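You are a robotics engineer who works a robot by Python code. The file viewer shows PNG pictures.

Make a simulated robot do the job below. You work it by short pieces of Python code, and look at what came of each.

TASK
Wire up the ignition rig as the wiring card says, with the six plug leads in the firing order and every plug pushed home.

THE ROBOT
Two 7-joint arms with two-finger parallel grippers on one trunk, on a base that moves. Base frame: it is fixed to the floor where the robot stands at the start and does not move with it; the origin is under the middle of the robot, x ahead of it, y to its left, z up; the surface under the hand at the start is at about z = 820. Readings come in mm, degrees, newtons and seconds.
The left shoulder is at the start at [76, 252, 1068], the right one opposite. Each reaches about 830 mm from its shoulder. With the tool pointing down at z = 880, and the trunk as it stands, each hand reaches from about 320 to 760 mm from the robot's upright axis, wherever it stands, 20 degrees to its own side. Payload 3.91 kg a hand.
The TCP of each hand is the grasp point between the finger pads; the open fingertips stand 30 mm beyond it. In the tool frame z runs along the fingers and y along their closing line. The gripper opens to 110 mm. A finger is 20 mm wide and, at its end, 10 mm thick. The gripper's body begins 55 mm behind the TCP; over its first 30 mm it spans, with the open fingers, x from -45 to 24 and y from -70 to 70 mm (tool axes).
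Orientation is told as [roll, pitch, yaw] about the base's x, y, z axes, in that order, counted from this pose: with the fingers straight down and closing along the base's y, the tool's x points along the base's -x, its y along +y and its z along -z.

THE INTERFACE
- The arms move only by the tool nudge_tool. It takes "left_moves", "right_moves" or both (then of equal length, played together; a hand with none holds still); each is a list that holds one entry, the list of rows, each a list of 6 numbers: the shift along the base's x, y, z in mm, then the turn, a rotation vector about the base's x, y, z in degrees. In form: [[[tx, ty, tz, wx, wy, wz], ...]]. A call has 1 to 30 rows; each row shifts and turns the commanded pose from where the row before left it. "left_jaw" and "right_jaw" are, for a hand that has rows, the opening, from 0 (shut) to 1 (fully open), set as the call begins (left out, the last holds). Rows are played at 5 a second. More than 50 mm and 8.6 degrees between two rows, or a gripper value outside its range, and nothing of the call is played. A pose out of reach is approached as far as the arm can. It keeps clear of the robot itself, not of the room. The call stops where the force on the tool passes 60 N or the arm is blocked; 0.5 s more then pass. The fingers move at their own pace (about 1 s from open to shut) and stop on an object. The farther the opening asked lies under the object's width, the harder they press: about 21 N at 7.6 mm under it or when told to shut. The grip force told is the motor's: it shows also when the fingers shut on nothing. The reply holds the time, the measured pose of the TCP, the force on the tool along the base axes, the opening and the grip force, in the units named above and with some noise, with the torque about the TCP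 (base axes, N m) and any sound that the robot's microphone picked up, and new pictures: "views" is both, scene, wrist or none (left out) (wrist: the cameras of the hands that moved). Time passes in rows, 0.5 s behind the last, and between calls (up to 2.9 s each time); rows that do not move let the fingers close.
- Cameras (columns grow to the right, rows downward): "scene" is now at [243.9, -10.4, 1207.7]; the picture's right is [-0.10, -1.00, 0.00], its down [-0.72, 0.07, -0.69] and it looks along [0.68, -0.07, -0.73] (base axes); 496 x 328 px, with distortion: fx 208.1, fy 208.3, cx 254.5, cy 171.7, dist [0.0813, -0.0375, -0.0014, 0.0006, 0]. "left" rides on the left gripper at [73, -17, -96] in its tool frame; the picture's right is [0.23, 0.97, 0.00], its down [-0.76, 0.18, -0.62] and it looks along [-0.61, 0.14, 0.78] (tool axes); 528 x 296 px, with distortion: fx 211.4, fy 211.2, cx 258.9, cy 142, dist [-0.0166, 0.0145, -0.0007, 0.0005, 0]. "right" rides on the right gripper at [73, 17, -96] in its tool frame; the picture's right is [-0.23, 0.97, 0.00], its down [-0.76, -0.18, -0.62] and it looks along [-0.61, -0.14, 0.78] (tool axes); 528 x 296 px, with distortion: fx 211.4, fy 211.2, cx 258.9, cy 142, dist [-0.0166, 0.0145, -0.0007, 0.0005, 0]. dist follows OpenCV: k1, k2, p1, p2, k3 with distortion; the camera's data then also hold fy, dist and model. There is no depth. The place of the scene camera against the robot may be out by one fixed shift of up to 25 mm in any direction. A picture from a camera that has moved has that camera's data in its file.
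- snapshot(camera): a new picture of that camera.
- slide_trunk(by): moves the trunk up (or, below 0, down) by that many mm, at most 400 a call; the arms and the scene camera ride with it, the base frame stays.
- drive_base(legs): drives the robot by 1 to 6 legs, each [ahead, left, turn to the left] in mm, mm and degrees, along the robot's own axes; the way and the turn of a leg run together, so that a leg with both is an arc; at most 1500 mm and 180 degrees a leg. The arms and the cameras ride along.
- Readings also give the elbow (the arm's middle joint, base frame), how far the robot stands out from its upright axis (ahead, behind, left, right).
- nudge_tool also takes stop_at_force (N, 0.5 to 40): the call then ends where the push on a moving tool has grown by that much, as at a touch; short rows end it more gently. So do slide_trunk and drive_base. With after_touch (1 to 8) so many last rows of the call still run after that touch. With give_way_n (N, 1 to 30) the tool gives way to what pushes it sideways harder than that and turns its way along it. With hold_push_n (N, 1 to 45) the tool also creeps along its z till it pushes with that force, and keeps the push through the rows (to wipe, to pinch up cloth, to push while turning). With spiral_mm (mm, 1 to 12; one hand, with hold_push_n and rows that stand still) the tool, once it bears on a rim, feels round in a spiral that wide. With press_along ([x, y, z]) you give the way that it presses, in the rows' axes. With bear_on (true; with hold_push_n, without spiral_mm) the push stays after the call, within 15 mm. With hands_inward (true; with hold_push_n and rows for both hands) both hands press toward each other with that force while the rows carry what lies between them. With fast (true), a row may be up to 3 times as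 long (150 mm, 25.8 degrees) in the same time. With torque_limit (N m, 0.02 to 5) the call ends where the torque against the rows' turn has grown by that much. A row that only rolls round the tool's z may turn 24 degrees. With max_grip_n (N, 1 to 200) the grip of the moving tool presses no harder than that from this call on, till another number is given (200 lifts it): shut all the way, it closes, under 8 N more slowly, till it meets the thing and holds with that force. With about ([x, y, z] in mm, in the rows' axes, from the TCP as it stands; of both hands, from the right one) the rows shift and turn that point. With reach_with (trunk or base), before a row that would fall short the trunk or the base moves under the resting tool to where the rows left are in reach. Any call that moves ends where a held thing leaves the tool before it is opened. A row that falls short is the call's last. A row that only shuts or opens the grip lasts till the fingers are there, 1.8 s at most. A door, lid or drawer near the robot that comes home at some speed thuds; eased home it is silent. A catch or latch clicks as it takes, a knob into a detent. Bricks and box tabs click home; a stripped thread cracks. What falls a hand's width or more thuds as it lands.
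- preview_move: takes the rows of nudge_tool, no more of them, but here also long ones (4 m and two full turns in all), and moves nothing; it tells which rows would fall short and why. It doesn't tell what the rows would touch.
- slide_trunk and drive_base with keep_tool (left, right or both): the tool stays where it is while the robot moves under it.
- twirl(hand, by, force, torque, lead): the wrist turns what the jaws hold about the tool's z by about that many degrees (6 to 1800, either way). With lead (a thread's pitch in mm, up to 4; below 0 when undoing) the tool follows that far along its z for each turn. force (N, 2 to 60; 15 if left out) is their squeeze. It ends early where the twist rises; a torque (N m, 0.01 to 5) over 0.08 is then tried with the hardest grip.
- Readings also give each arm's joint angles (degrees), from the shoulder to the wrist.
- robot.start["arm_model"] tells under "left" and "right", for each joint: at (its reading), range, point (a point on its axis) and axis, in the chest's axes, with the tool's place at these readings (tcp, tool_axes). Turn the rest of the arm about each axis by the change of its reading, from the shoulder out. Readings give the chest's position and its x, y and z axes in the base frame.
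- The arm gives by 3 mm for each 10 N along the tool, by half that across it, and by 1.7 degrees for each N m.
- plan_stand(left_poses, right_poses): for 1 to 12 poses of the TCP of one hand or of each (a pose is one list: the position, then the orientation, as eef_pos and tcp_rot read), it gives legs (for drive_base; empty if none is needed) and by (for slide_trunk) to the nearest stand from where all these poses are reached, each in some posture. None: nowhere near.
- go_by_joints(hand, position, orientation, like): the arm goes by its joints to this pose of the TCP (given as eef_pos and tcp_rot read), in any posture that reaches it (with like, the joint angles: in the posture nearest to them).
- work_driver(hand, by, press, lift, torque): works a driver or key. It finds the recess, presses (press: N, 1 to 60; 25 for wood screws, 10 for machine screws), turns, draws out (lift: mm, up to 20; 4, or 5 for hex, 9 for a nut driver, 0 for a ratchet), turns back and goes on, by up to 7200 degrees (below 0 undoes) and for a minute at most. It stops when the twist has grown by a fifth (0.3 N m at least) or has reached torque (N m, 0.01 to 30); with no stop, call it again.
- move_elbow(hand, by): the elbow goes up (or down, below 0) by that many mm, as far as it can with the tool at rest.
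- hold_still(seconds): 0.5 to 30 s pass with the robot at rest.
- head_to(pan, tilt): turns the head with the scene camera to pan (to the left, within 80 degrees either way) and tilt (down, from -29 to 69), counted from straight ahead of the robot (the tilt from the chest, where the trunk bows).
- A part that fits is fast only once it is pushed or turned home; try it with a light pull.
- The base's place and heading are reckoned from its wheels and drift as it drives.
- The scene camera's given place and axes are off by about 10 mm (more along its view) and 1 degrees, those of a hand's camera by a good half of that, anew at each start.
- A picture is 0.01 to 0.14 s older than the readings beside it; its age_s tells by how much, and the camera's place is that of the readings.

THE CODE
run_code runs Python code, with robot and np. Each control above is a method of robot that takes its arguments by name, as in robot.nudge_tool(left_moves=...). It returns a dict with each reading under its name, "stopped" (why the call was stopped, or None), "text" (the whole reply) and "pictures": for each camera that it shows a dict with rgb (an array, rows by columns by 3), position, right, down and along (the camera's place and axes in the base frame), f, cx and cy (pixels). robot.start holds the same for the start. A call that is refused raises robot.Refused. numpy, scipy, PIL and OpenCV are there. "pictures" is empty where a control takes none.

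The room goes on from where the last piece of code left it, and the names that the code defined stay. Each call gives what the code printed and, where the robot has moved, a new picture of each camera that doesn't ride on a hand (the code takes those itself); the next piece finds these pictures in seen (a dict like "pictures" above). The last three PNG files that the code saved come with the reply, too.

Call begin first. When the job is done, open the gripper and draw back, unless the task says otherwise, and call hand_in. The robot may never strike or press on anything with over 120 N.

Request:
begin()

```text
The code runs in /workdir/runs/start0.
clock: 0.0
left_eef_pos: [405.6, 223.9, 1221.6]
left_tcp_rot: [-0.2, 0.0, -0.1]
left_force: [0.1, -0.3, 0.2]
left_ft_torque: [0.0, 0.01, 0.01]
left_finger_gap: 110.2
left_grasp_force: 0.0
left_joint angles: [168.7, 41.9, -90.9, 95.0, 130.2, -115.2, 62.2]
left_elbow: [259.3, 452.4, 1261.6]
right_eef_pos: [410.0, -139.1, 1164.1]
right_tcp_rot: [-0.1, 0.1, -0.1]
right_force: [1.3, 0.3, -0.3]
right_ft_torque: [-0.01, 0.03, 0.01]
right_finger_gap: 110.3
right_grasp_force: 0.1
right_joint angles: [148.4, 31.6, -71.4, 101.1, -58.7, 115.2, -99.6]
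right_elbow: [343.0, -402.2, 1212.9]
trunk travel left (down, up): [-331.0, 183.0]
robot x, y, heading: [-0.5, 0.9, 0.1]
stands out: [456.0, 310.0, 520.0, 475.0]
chest position: [59.4, 0.3, 1079.0]
chest axes: [[0.8491, 0.0, -0.5282], [0.0, 1.0, 0.0], [0.5282, 0.0, 0.8491]]
head pan, tilt: [-5.5, 46.7]
at 0 s; pictures: scene
```

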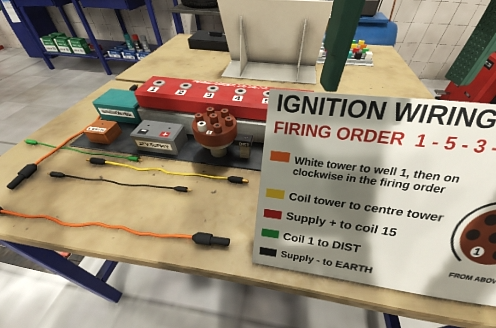

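```python
import numpy as np, cv2
from PIL import Image
print(robot.start.keys())
print(robot.start['arm_model'])
def save(p,name,s=2):
    im=Image.fromarray(p['rgb']); im=im.resize((im.width*s,im.height*s),Image.LANCZOS); im.save(name)
for c in ['scene','left','right']:
    r=robot.snapshot(camera=c)
    p=r['pictures'][c]
    print({k:v for k,v in p.items() if k!='rgb'})
    save(p,c+'.png',3)
print(r['text'])
```

```text
dict_keys(['stopped', 'text', 'clock', 'left_eef_pos', 'left_tcp_rot', 'left_force', 'left_ft_torque', 'left_finger_gap', 'left_grasp_force', 'left_joint angles', 'left_elbow', 'right_eef_pos', 'right_tcp_rot', 'right_force', 'right_ft_torque', 'right_finger_gap', 'right_grasp_force', 'right_joint angles', 'right_elbow', 'trunk travel left (down, up)', 'robot x, y, heading', 'stands out', 'chest position', 'chest axes', 'head pan, tilt', 'pictures', 'arm_model'])
{'left': {'at': [168.71, 41.91, -90.93, 94.99, 130.16, -115.17, 62.18], 'range': [[-66.0, 170.0], [-23.0, 147.0], [-147.0, 147.0], [2.0, 144.0], [-164.0, 164.0], [-115.0, 115.0], [-172.0, 172.0]], 'point': [[20.0, 182.0, 0.0], [20.0, 252.0, 0.0], [34.5, 318.7, 72.9], [72.9, 452.0, 262.4], [90.7, 391.4, 343.5], [118.6, 224.4, 465.9], [147.6, 224.3, 419.2]], 'axis': [[0.0, -1.0, 0.0], [-0.9807, 0.0, 0.1957], [-0.1457, -0.6679, -0.7298], [0.9784, 0.0121, -0.2063], [-0.1334, 0.7994, -0.5858], [-0.7516, -0.4669, -0.466], [-0.5279, 0.0023, 0.8493]], 'slides': [False, False, False, False, False, False, False], 'tcp': [218.9, 224.0, 304.5], 'tool_axes': [[-0.8493, -0.0001, -0.5279], [0.0011, 1.0, -0.002], [0.5279, -0.0023, -0.8493]]}, 'right': {'at': [148.36, 31.63, -71.37, 101.06, -58.72, 115.16, -99.58], 'range': [[-66.0, 170.0], [-23.0, 147.0], [-147.0, 147.0], [2.0, 144.0], [-164.0, 164.0], [-115.0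, 115.0], [-172.0, 172.0]], 'point': [[20.0, -182.0, 0.0], [20.0, -252.0, 0.0], [64.6, -304.4, 72.4], [168.3, -402.3, 259.0], [171.9, -325.4, 327.0], [151.7, -138.9, 419.1], [180.7, -138.9, 372.4]], 'axis': [[0.0, -1.0, 0.0], [0.8514, 0.0, -0.5246], [0.4466, -0.5244, 0.7249], [-0.8946, -0.272, 0.3545], [-0.0967, 0.8925, 0.4406], [-0.8373, 0.1664, -0.5208], [0.5282, 0.0, -0.8491]], 'slides': [False, False, False, False, False, False, False], 'tcp': [252.0, -138.9, 257.7], 'tool_axes': [[-0.8491, -0.0001, -0.5282], [-0.0001, 1.0, -0.0001], [0.5282, 0.0, -0.8491]]}}
{'position': array([ 243.9,  -10.4, 1207.7]), 'right': array([-0.0966, -0.9953,  0.    ]), 'down': array([-0.7242,  0.0703, -0.686 ]), 'along': array([ 0.6827, -0.0663, -0.7276]), 'f': 208.1, 'cx': 254.5, 'cy': 171.7, 'fy': 208.3, 'dist': array([ 0.0813, -0.0375, -0.0014,  0.0006,  0.    ]), 'model': 'radial', 'age_s': 0.047}
{'position': array([ 332.6,  206.4, 1316.7]), 'right': array([-0.2279,  0.9737, -0.0028]), 'down': array([0.7625, 0.1802, 0.6215]), 'along': array([ 0.6055,  0.1396, -0.7835]), 'f': 211.4, 'cx': 258.9, 'cy': 142.0, 'fy': 211.2, 'dist': array([-0.0166,  0.0145, -0.0007,  0.0005,  0.    ]), 'model': 'radial', 'age_s': 0.035}
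{'position': array([ 336.6, -120.3, 1260.7]), 'right': array([2.270e-01, 9.739e-01, 8.000e-04]), 'down': array([ 0.7607, -0.1778,  0.6243]), 'along': array([ 0.6081, -0.1411, -0.7813]), 'f': 211.4, 'cx': 258.9, 'cy': 142.0, 'fy': 211.2, 'dist': array([-0.0166,  0.0145, -0.0007,  0.0005,  0.    ]), 'model': 'radial', 'age_s': 0.036}
taken
at 0 s; pictures: scene.png, left.png, right.png
```

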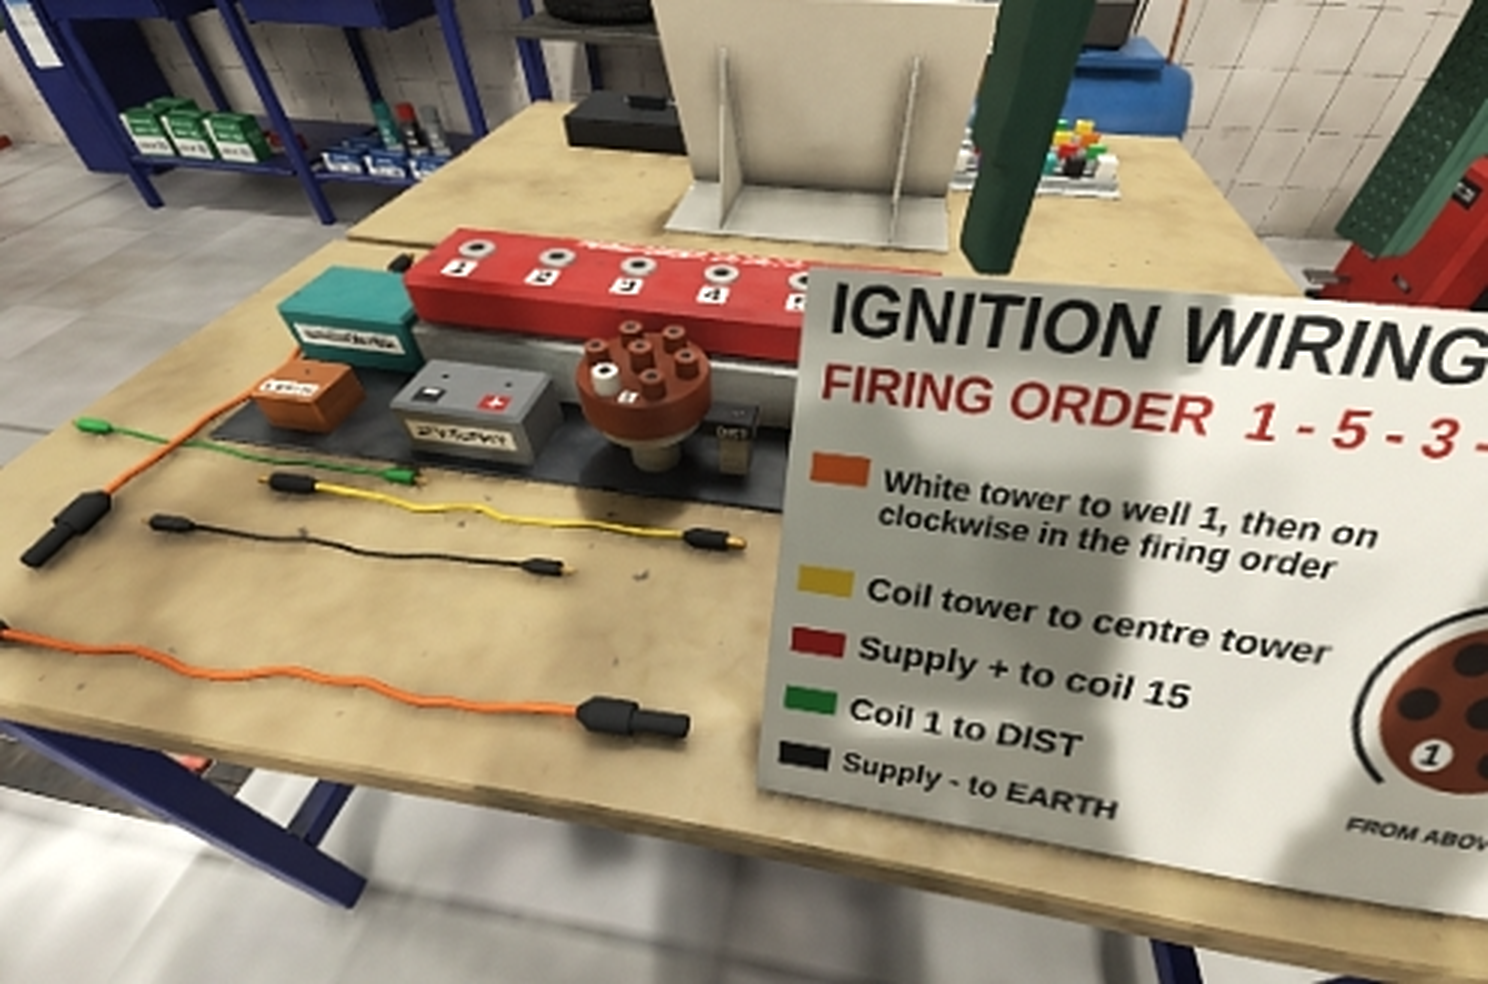

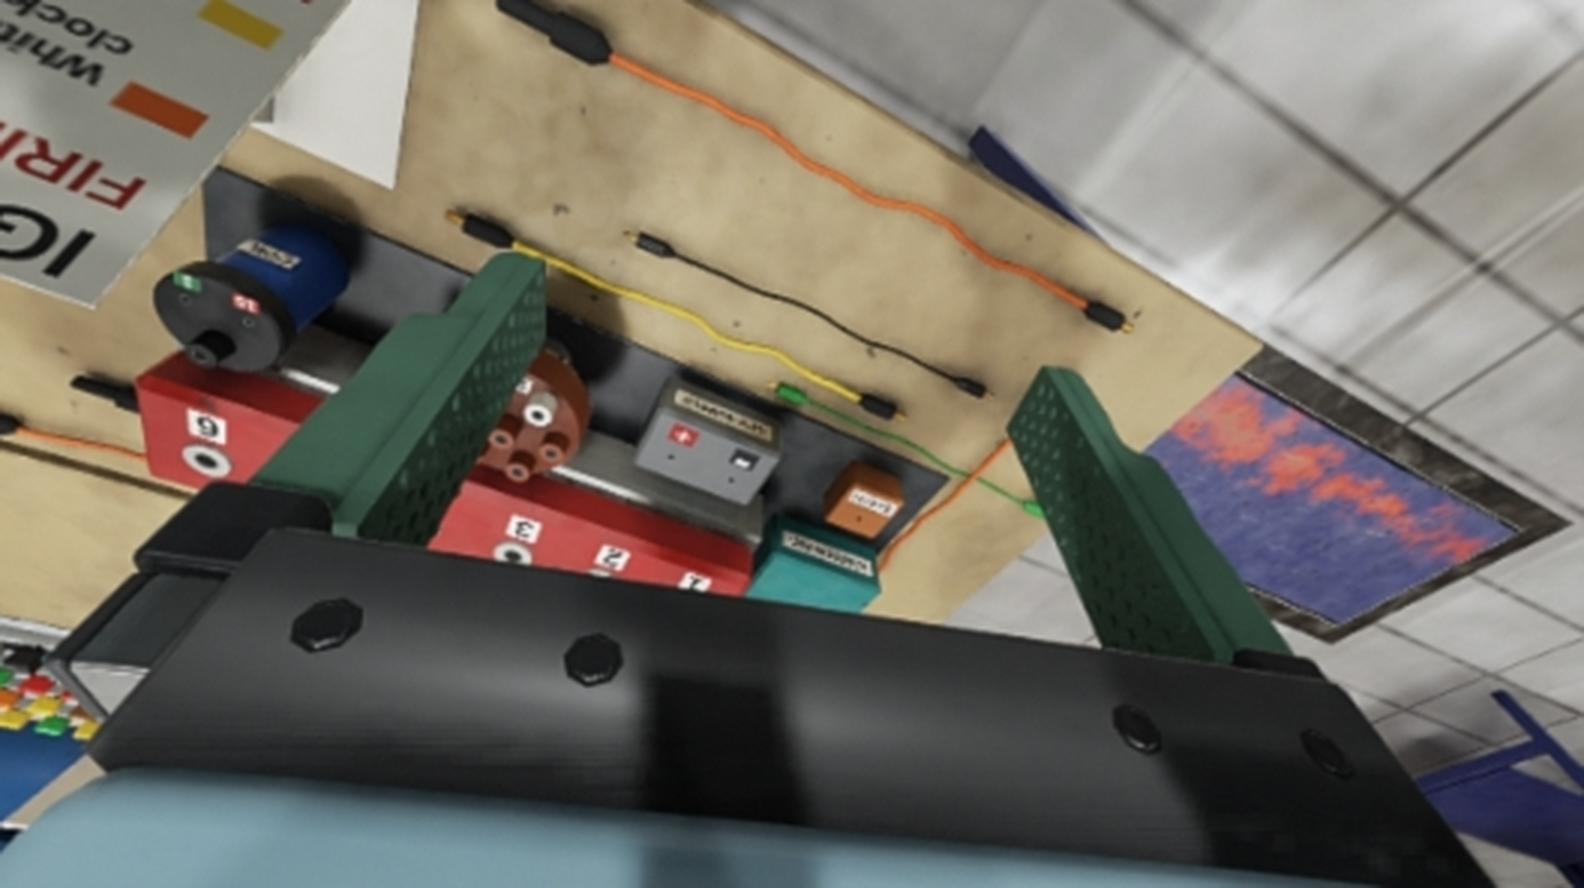

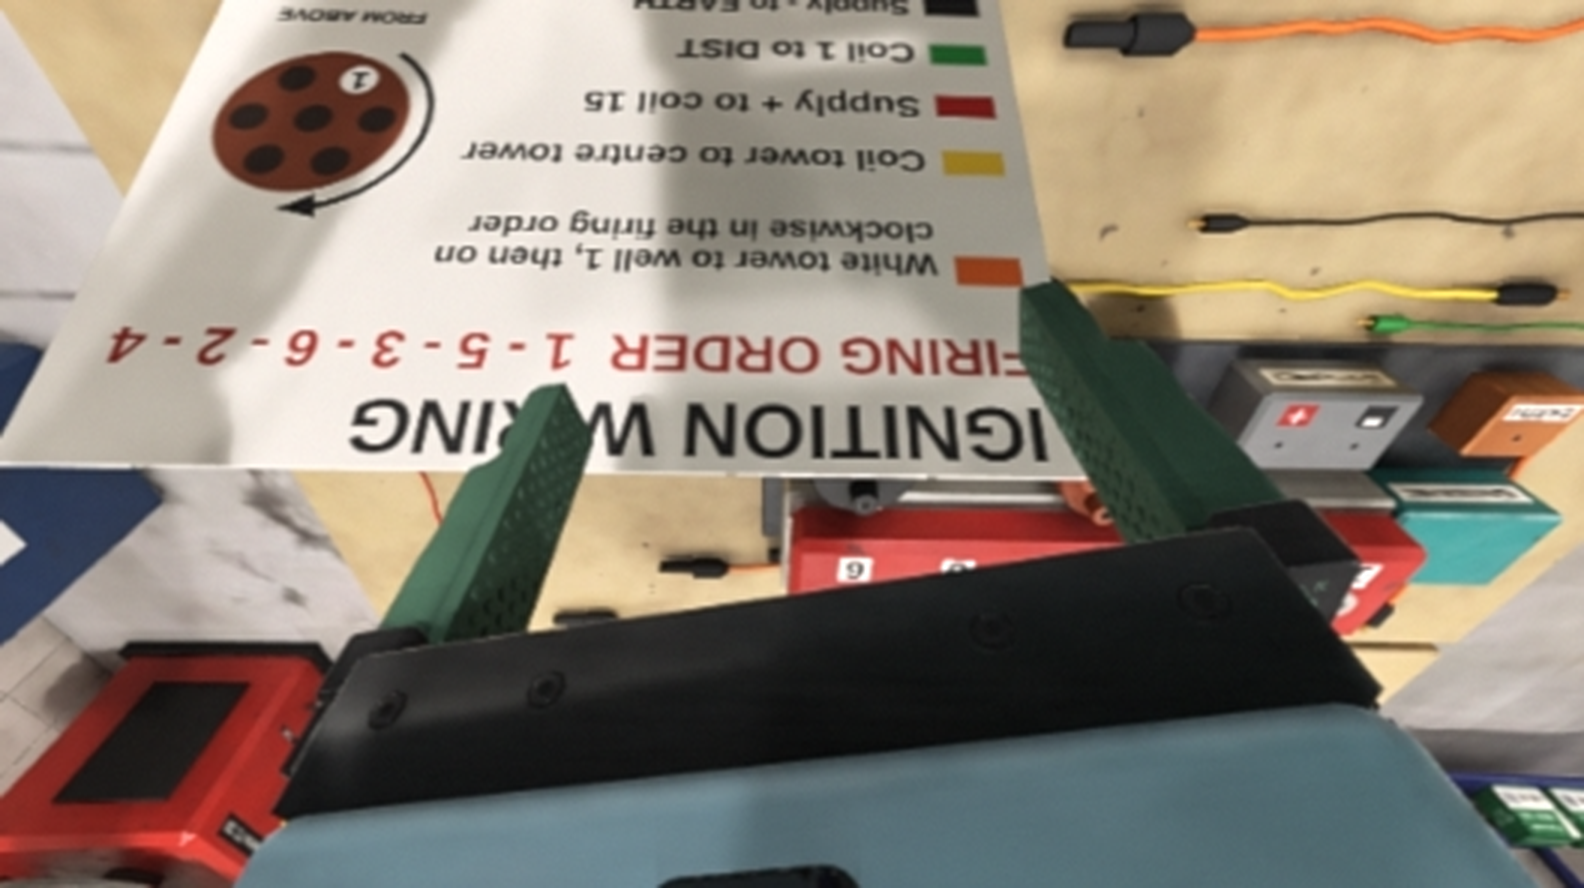

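```python
from scipy.spatial.transform import Rotation as Rot
import pickle
PIC={}
def ray(p,u,v):
    K=np.array([[p['f'],0,p['cx']],[0,p.get('fy',p['f']),p['cy']],[0,0,1.]])
    q=cv2.undistortPoints(np.array([[[u,v]]],float),K,np.array(p['dist'],float))[0,0]
    d=q[0]*np.array(p['right'])+q[1]*np.array(p['down'])+np.array(p['along'])
    return np.array(p['position'],float),d/np.linalg.norm(d)
def onz(p,u,v,z):
    o,d=ray(p,u,v); return o+d*(z-o[2])/d[2]
def proj(p,X):
    X=np.atleast_2d(np.array(X,float))-p['position']
    Xc=np.stack([X@p['right'],X@p['down'],X@p['along']],1)
    K=np.array([[p['f'],0,p['cx']],[0,p.get('fy',p['f']),p['cy']],[0,0,1.]])
    return cv2.projectPoints(Xc,np.zeros(3),np.zeros(3),K,np.array(p['dist'],float))[0][:,0]
def tri(obs):
    A=np.zeros((3,3));b=np.zeros(3);R=[]
    for p,u,v in obs:
        o,d=ray(p,u,v);M=np.eye(3)-np.outer(d,d);A+=M;b+=M@o;R.append((o,M))
    X=np.linalg.solve(A,b)
    return X,[round(float(np.linalg.norm(M@(X-o))),1) for o,M in R]
r=robot.snapshot(camera='scene');PIC['s0']=r['pictures']['scene']
PIC['l0']=robot.snapshot(camera='left')['pictures']['left']
PIC['r0']=robot.snapshot(camera='right')['pictures']['right']
r=robot.head_to(pan=40,tilt=45);PIC['s1']=r['pictures']['scene'];save(PIC['s1'],'a.png',3)
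r=robot.head_to(pan=-45,tilt=40);PIC['s2']=r['pictures']['scene'];save(PIC['s2'],'b.png',3)
r=robot.head_to(pan=10,tilt=40);PIC['s3']=r['pictures']['scene']
print(r['text'])
```

```text
clock: 5.2
left_eef_pos: [405.6, 223.9, 1221.5]
left_tcp_rot: [-0.2, 0.0, -0.1]
left_force: [0.1, 0.4, -0.6]
left_ft_torque: [0.0, 0.01, 0.01]
left_finger_gap: 110.2
left_grasp_force: 0.0
left_joint angles: [168.7, 41.9, -90.9, 95.0, 130.2, -115.2, 62.2]
left_elbow: [259.3, 452.4, 1261.6]
right_eef_pos: [410.0, -139.1, 1164.1]
right_tcp_rot: [-0.1, 0.1, -0.1]
right_force: [-0.7, -0.6, -0.3]
right_ft_torque: [-0.02, -0.01, -0.01]
right_finger_gap: 110.3
right_grasp_force: 0.0
right_joint angles: [148.4, 31.6, -71.4, 101.1, -58.7, 115.2, -99.6]
right_elbow: [343.0, -402.2, 1212.9]
trunk travel left (down, up): [-331.0, 183.0]
robot x, y, heading: [-0.5, 0.9, 0.1]
stands out: [456.0, 310.0, 520.0, 475.0]
chest position: [59.4, 0.3, 1079.0]
chest axes: [[0.8491, 0.0, -0.5282], [0.0, 1.0, 0.0], [0.5282, 0.0, 0.8491]]
head pan, tilt: [9.9, 40.0]
at 5 s; pictures: scene, a.png, b.png
```

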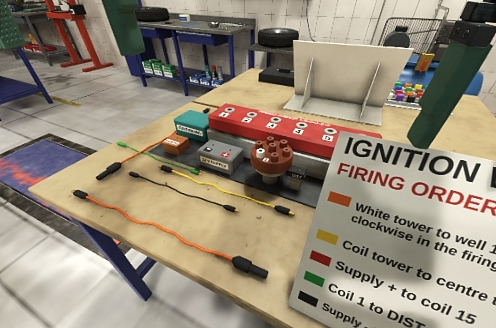

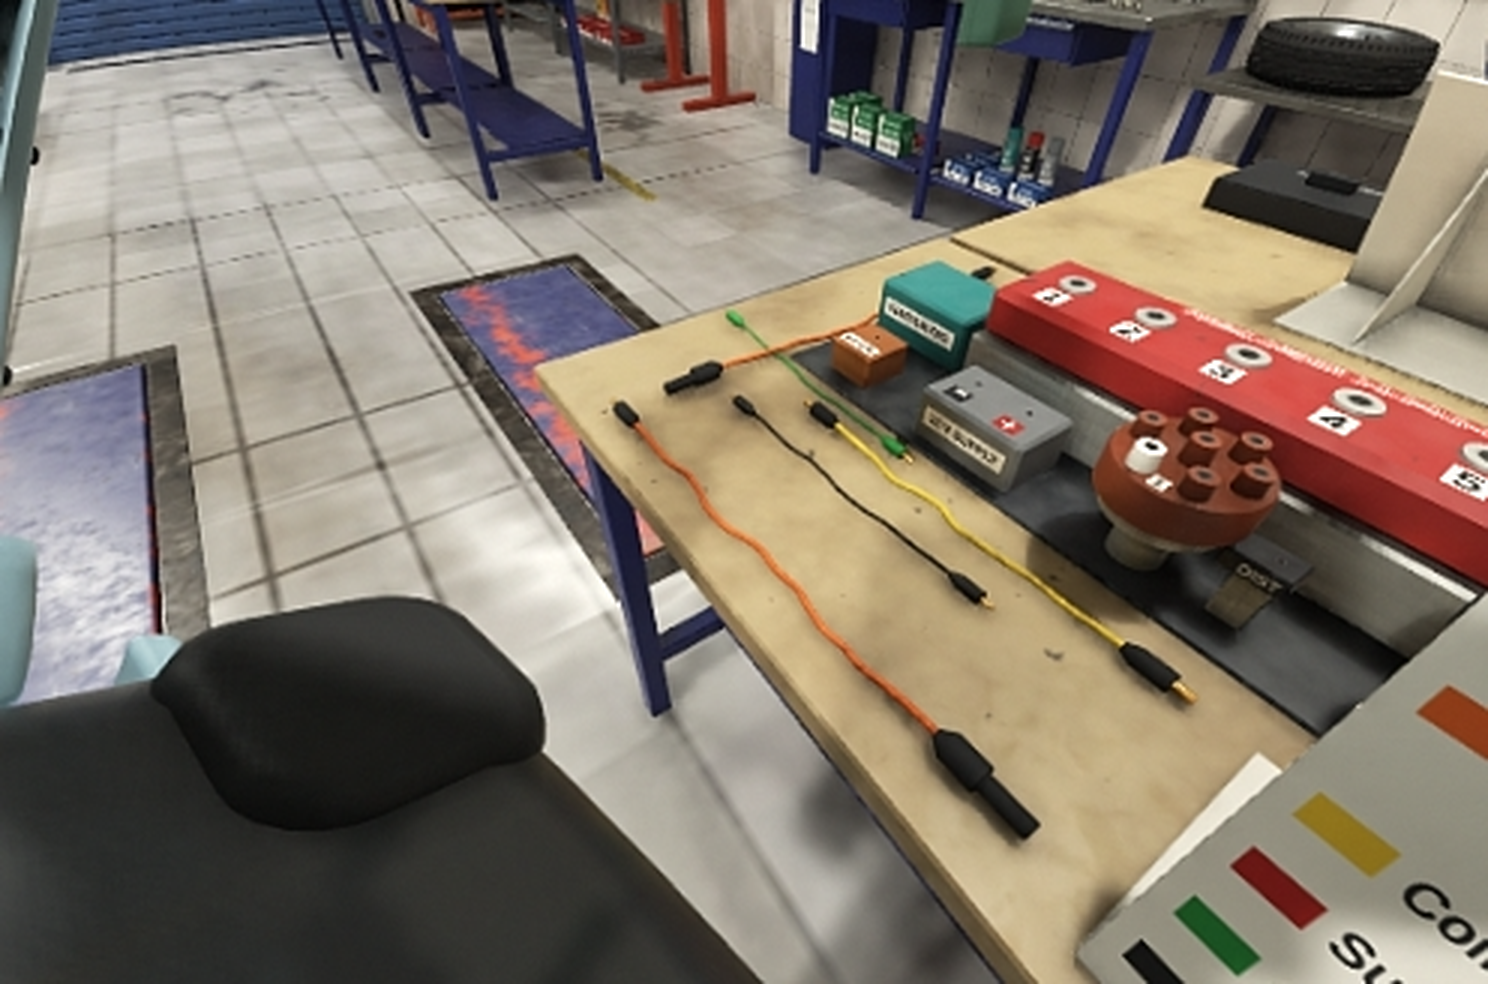

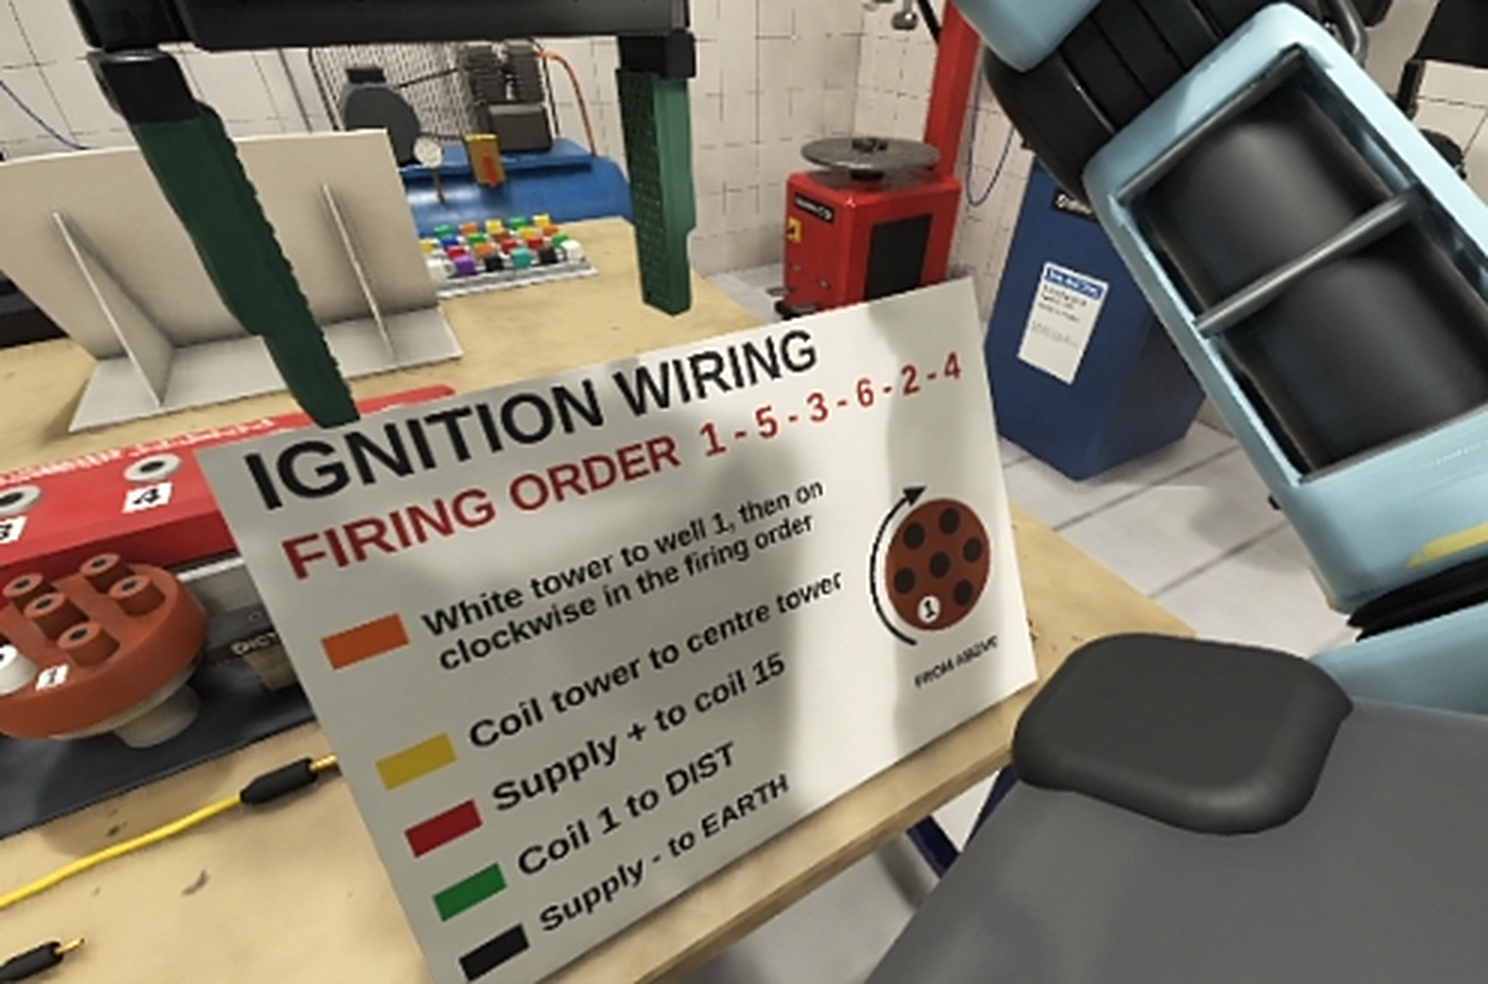

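```python
def o3(k,u,v,s=3): return (PIC[k],(u+.5)/s-.5,(v+.5)/s-.5)
np.set_printoptions(precision=1,suppress=True)
print('card TL',tri([o3('s0',808,270),o3('s2',198,450),o3('l0',95,307)]))
print('card TR',tri([o3('s2',973,278),o3('r0',-3,463)]))
print('card BL',onz(*o3('s0',758,790),820),'BR',onz(*o3('s2',1035,682),820))
print('white',tri([o3('s0',604,371),o3('s1',1148,447),o3('l0',538,413)]))
print('well3',tri([o3('s0',637,265),o3('s1',1248,355),o3('l0',512,555)]))
print('well6',tri([o3('l0',205,460),o3('r0',850,605)]))
print('coil tower',tri([o3('l0',201,354),o3('r0',866,500)]))
print('sup+',tri([o3('l0',670,457),o3('r0',1278,445),o3('s0',508,383)]))
print('boot tip',tri([o3('l0',498,5),o3('r0',1066,36),o3('s0',690,726)]))
print('black tip',tri([o3('l0',626,235),o3('r0',1188,224),o3('s0',573,570)]))
for k,u,v in [('s1',538,370),('s1',950,240),('s0',0,718),('s0',1488,975),('s2',1195,636),('s0',345,240),('s0',665,230),('s0',947,250)]:
    print(k,u,v,onz(*o3(k,u,v),820))
```

```text
card TL (array([ 538.6,  -65.9, 1064.8]), [5.6, 9.2, 6.6])
card TR (array([ 438. , -501.1, 1055.8]), [6.9, 6.9])
card BL [383.9 -20.1 820. ] BR [ 277.  -425.7  820. ]
white (array([680.9,  84.6, 915.7]), [10.4, 5.7, 7.0])
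well3 (array([859.4,  62. , 918.1]), [7.8, 4.6, 4.4])
well6 (array([ 759.5, -159.4,  950.8]), [6.6, 6.6])
coil tower (array([ 652.7, -131.1,  946.9]), [4.0, 4.0])
sup+ (array([744. , 188.6, 871.2]), [10.0, 7.9, 13.9])
boot tip (array([422.1,  29.6, 823. ]), [10.2, 6.4, 10.5])
black tip (array([563.8, 122.1, 814.6]), [11.2, 6.7, 12.2])
s1 538 370 [536.2 668.6 820. ]
s1 950 240 [1160.8  485.6  820. ]
s0 0 718 [478.  455.8 820. ]
s0 1488 975 [ 260.6 -372.6  820. ]
s2 1195 636 [ 210.9 -555.5  820. ]
s0 345 240 [1181.9  479.   820. ]
s0 665 230 [1190.5   43.4  820. ]
s0 947 250 [1084.6 -344.8  820. ]
at 5 s; pictures: none, as the robot has not moved
```

```python
R0=np.diag([-1.,1,-1])
ST={}
def upd(r):
    global ST
    if 'left_eef_pos' in r: ST=r
    return r
def Rof(rpy): return Rot.from_euler('xyz',rpy,degrees=True).as_matrix()@R0
def rpyof(R): return Rot.from_matrix(R@R0.T).as_euler('xyz',degrees=True)
def pose(h): return np.array(ST[h+'_eef_pos'],float),Rof(ST[h+'_tcp_rot'])
def rows_to(p0,Ra,p1,Rb,step=40,astep=7.5,nmin=1):
    d=np.array(p1,float)-p0; w=Rot.from_matrix(Rb@Ra.T).as_rotvec(degrees=True)
    n=int(max(nmin,np.ceil(np.linalg.norm(d)/step),np.ceil(np.linalg.norm(w)/astep)))
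    return [list(map(float,np.r_[d/n,w/n]))]*n
def st(h):
    print(h,'pos',np.array(ST[h+'_eef_pos']),'rot',np.array(ST[h+'_tcp_rot']),'F',np.array(ST[h+'_force']),'gap',ST[h+'_finger_gap'],'gf',ST[h+'_grasp_force'],'q',np.round(ST[h+'_joint angles']).astype(int),'el',np.round(ST[h+'_elbow']).astype(int),'stopped',ST.get('stopped'))
def extra(r):
    keys=('clock','left_','right_','trunk travel','robot x','stands out','chest','head pan')
    L=[l for l in r['text'].split('\n') if l and not l.startswith(keys)]
    if L: print('   >>',' | '.join(L))
def nud(h,rows,jaw=None,**kw):
    r=None
    for i in range(0,len(rows),30):
        a={h+'_moves':[[list(map(float,x)) for x in rows[i:i+30]]]}
        if jaw is not None: a[h+'_jaw']=float(jaw)
        r=upd(robot.nudge_tool(**a,**kw)); extra(r)
        if r['stopped']: break
    return r
def mv(h,p=None,R=None,jaw=None,step=40,astep=7.5,**kw):
    p0,Ra=pose(h)
    if p is None:p=p0
    if R is None:R=Ra
    R=np.array(R,float)
    if R.shape==(3,):R=Rof(R)
    return nud(h,rows_to(p0,Ra,p,R,step,astep),jaw,**kw)
def prev(h,p,R):
    p0,Ra=pose(h);R=np.array(R,float)
    if R.shape==(3,):R=Rof(R)
    r=robot.preview_move(**{h+'_moves':[rows_to(p0,Ra,p,R,100,20)]});print(r['text']);return r
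def snap(h,k):
    r=robot.snapshot(camera=h);p=r['pictures'][h]
    if h!='scene':
        p['tcp'],p['R']=pose(h);p['hand']=h;p['gap']=ST[h+'_finger_gap']
    p['base']=ST['robot x, y, heading']
    PIC[k]=p;return p
r=upd(robot.slide_trunk(by=120));extra(r);st('left');st('right')
prev('left',[620,250,1250],[0,0,-15])
prev('right',[600,-300,1250],[0,0,-15])
print(ST['chest position'],ST['chest axes'])
```

```text
left pos [ 407.1  222.9 1340.4] rot [-0.2  0.2  0. ] F [-0.1  0.5  0.5] gap 110.2 gf 0.2 q [ 155   40  -91   90  127 -115   58] el [ 246  442 1384] stopped None
right pos [ 410.7 -138.3 1283.8] rot [-0.1  0.2 -0.1] F [ 0.4 -0.1  0.8] gap 110.3 gf 0.1 q [ 136   30  -73   96  -62  115 -104] el [ 315 -393 1331] stopped None
every row is in reach
every row is in reach
[29.4, 0.2, 1200.5] [[0.9364, 0.0, -0.3511], [0.0, 1.0, 0.0], [0.3511, 0.0, 0.9364]]
at 7 s; pictures: scene
```

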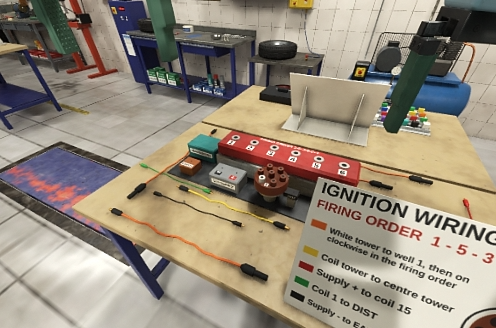

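```python
def saveh(k,name,s=3):
    p=PIC[k];im=Image.fromarray(p['rgb']); im=im.resize((im.width*s,im.height*s),Image.BICUBIC); im.save(name)
mv('left',[650,230,1260],[0,0,-15]);st('left')
mv('right',[600,-330,1280],[0,0,-15]);st('right')
snap('left','l1');snap('right','r1');saveh('l1','a.png');saveh('r1','b.png')
r=upd(robot.head_to(pan=-12,tilt=42));snap('scene','s4');saveh('s4','c.png')
```

```text
>> left hand out of reach, approached as far as the arm can: row 7 (row 7: the arm is stretched; short by 17.0 mm and 1.0 degrees) | left joints allow a turn about the tool's z of: [170.0, -180.0]
left pos [ 633.   230.4 1267.6] rot [ -0.3  -0.2 -14. ] F [0.4 0.1 0.5] gap 110.2 gf 0.0 q [ 136    5 -101   15  105 -112   -4] el [ 350  252 1333] stopped None
   >> right joints allow a turn about the tool's z of: [330.0, -20.0]
right pos [ 600.4 -333.5 1281.5] rot [  0.    0.1 -14.7] F [-0.1  0.7 -1. ] gap 110.3 gf 0.0 q [ 141   25 -105   38  -72  112 -153] el [ 318 -367 1352] stopped None
at 12 s; pictures: scene, a.png, b.png, c.png
```

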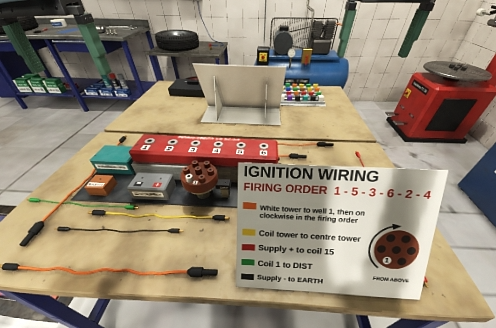

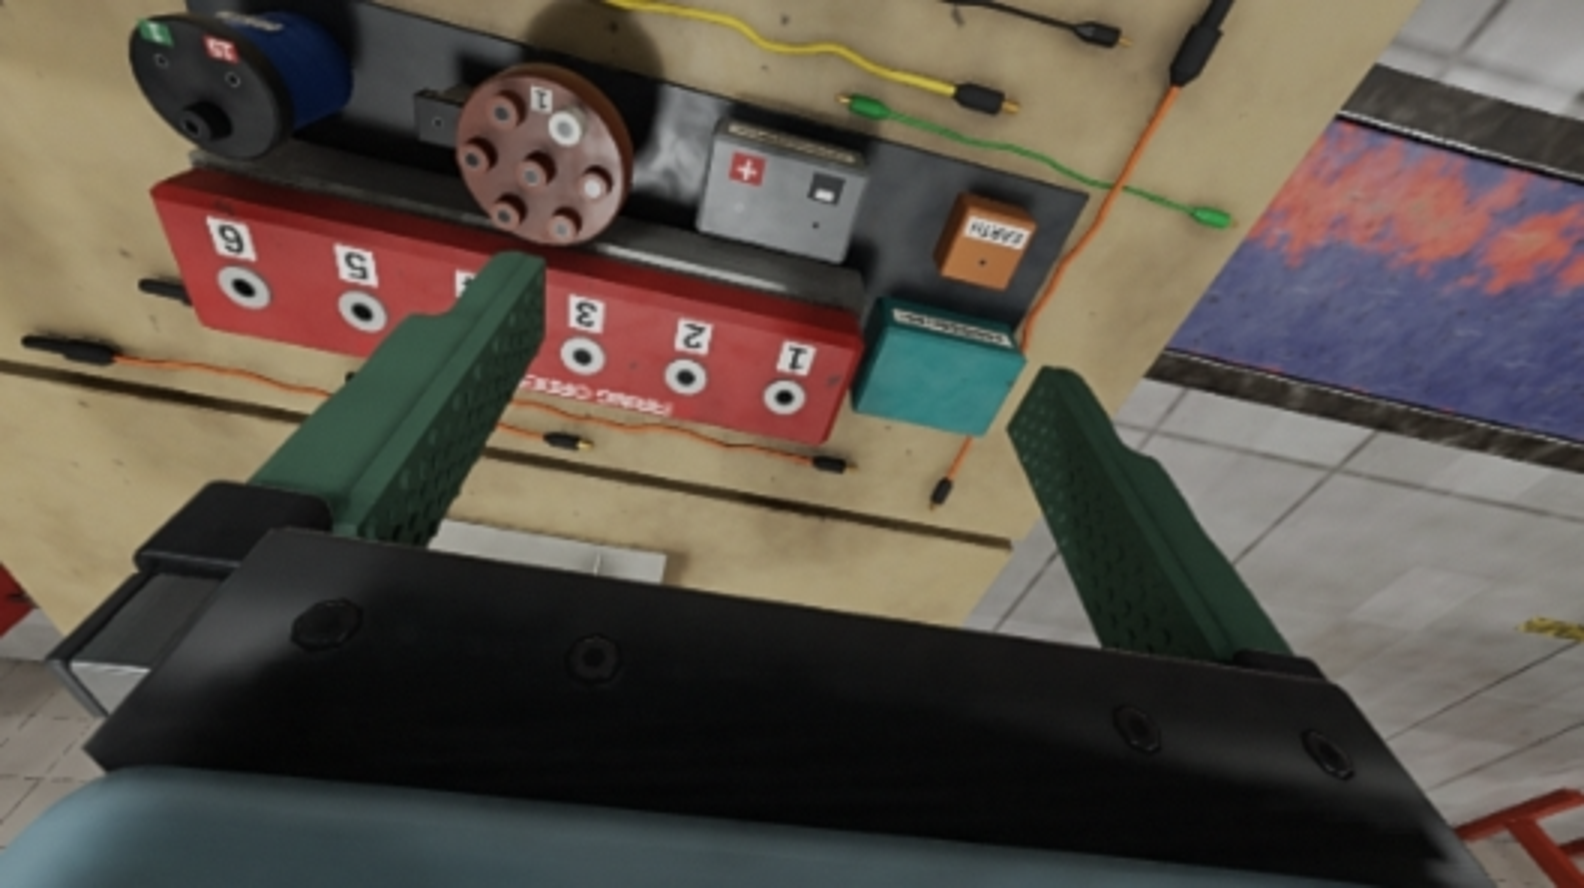

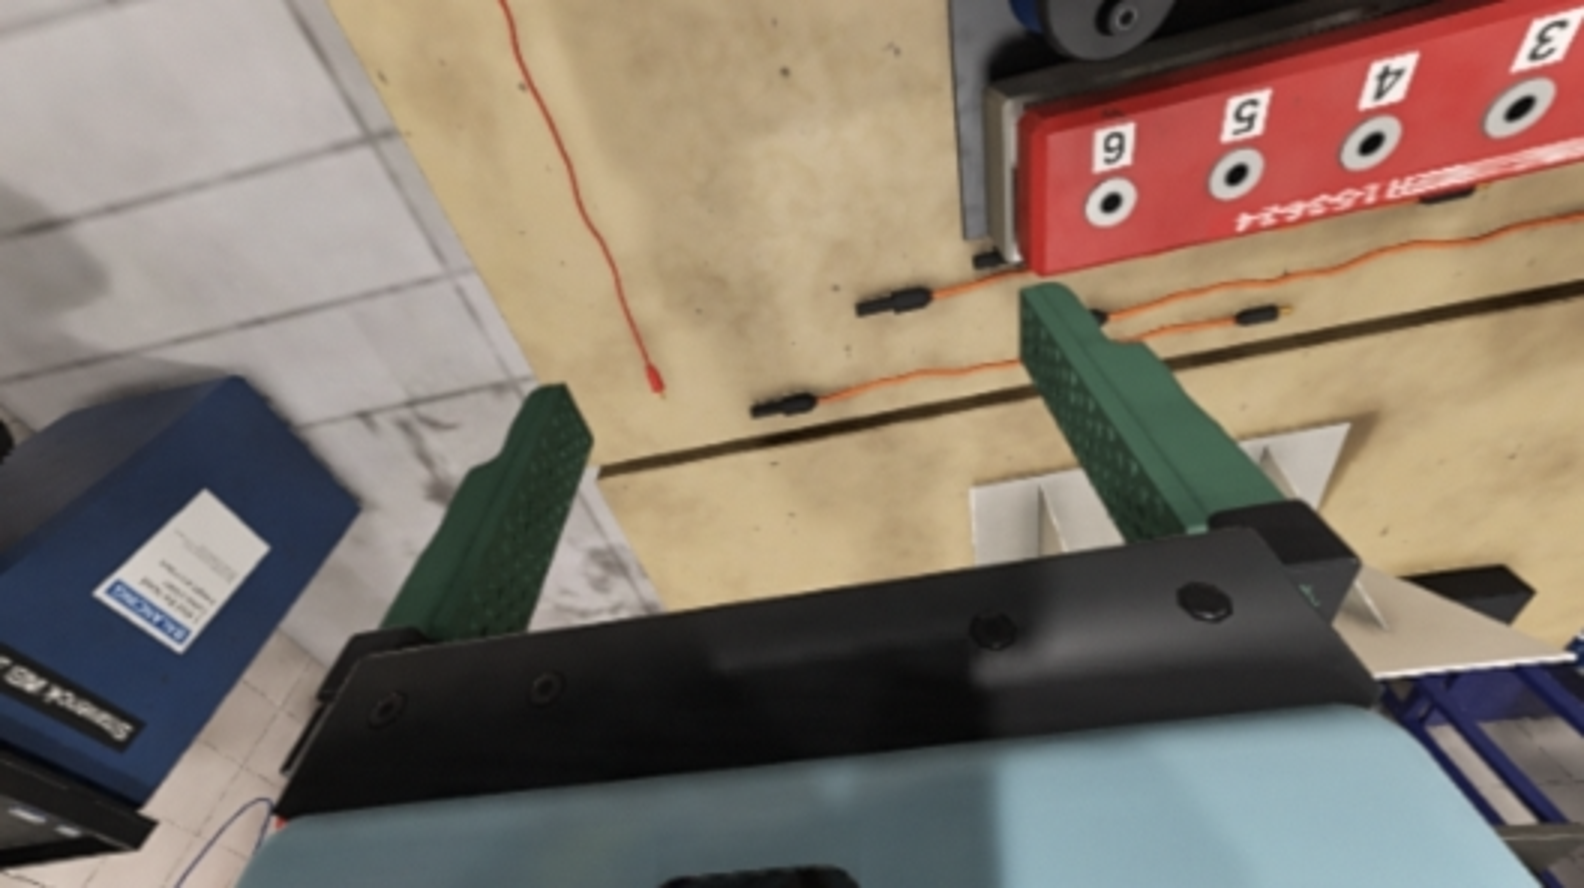

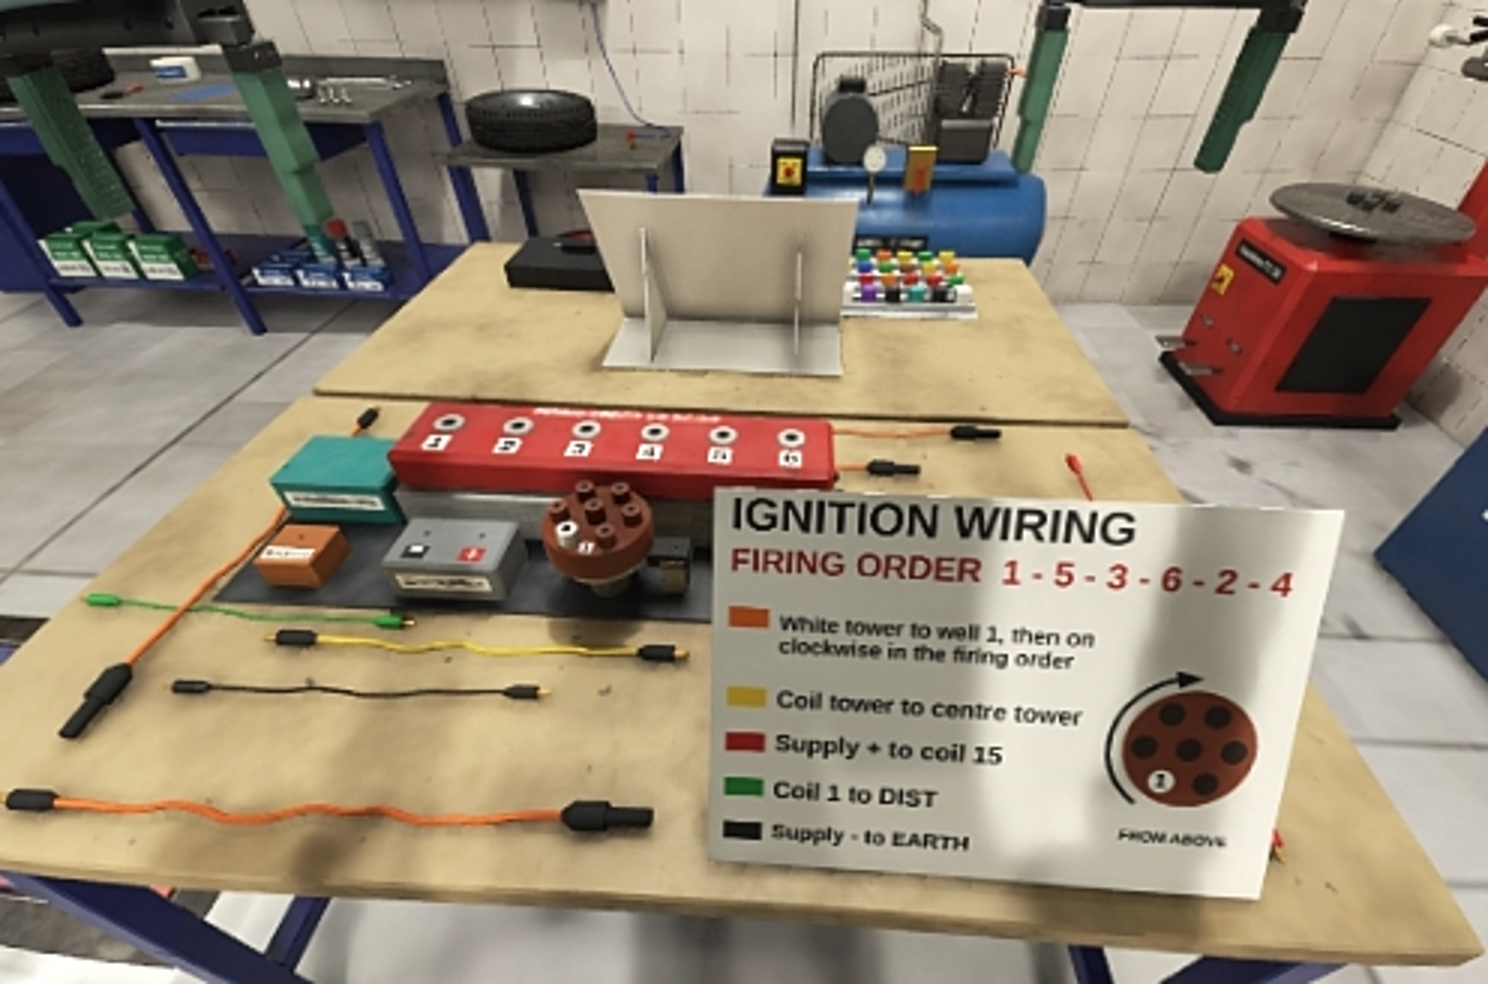

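```python
import time
def ortho(p,x0,x1,y0,y1,z,res=1.0,yaw=0,grid=100):
    # image up = +x', left = +y' in a frame turned by yaw
    xs=np.arange(x1,x0,-res);ys=np.arange(y1,y0,-res)
    Y,X=np.meshgrid(ys,xs);c,s=np.cos(np.radians(yaw)),np.sin(np.radians(yaw))
    P=np.stack([c*X-s*Y,s*X+c*Y,np.full_like(X,z)],-1)-p['position']
    zc=P@p['along'];xc=P@p['right']/zc;yc=P@p['down']/zc
    k1,k2,p1,p2,k3=p['dist'];r2=xc*xc+yc*yc;f=1+k1*r2+k2*r2*r2
    u=(xc*f+2*p1*xc*yc+p2*(r2+2*xc*xc))*p['f']+p['cx'];v=(yc*f+p1*(r2+2*yc*yc)+2*p2*xc*yc)*p['fy']+p['cy']
    bad=(zc<=0)|(r2>2.3);u[bad]=-10;v[bad]=-10
    im=cv2.remap(p['rgb'],u.astype(np.float32),v.astype(np.float32),cv2.INTER_CUBIC).copy()
    if grid:
        ov=im.copy()
        for x in np.arange(np.ceil(x0/grid)*grid,x1,grid):
            j=int(round((x1-x)/res));cv2.line(ov,(0,j),(im.shape[1],j),(0,255,255),1)
        for y in np.arange(np.ceil(y0/grid)*grid,y1,grid):
            i=int(round((y1-y)/res));cv2.line(ov,(i,0),(i,im.shape[0]),(0,255,255),1)
        im=cv2.addWeighted(im,.75,ov,.25,0)
        for x in np.arange(np.ceil(x0/grid)*grid,x1,grid):
            cv2.putText(im,str(int(x)),(2,int((x1-x)/res)-2),0,.45,(0,255,255),1)
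        for y in np.arange(np.ceil(y0/grid)*grid,y1,grid):
            cv2.putText(im,str(int(y)),(int((y1-y)/res)+2,12),0,.45,(0,255,255),1)
    return im
for k,n in [('l1','a'),('r1','b'),('s4','c')]:
    Image.fromarray(ortho(PIC[k],300,1150,-550,850,825,1,-15)).save(n+'.png')
```

```text
at 12 s; pictures: a.png, b.png, c.png
```

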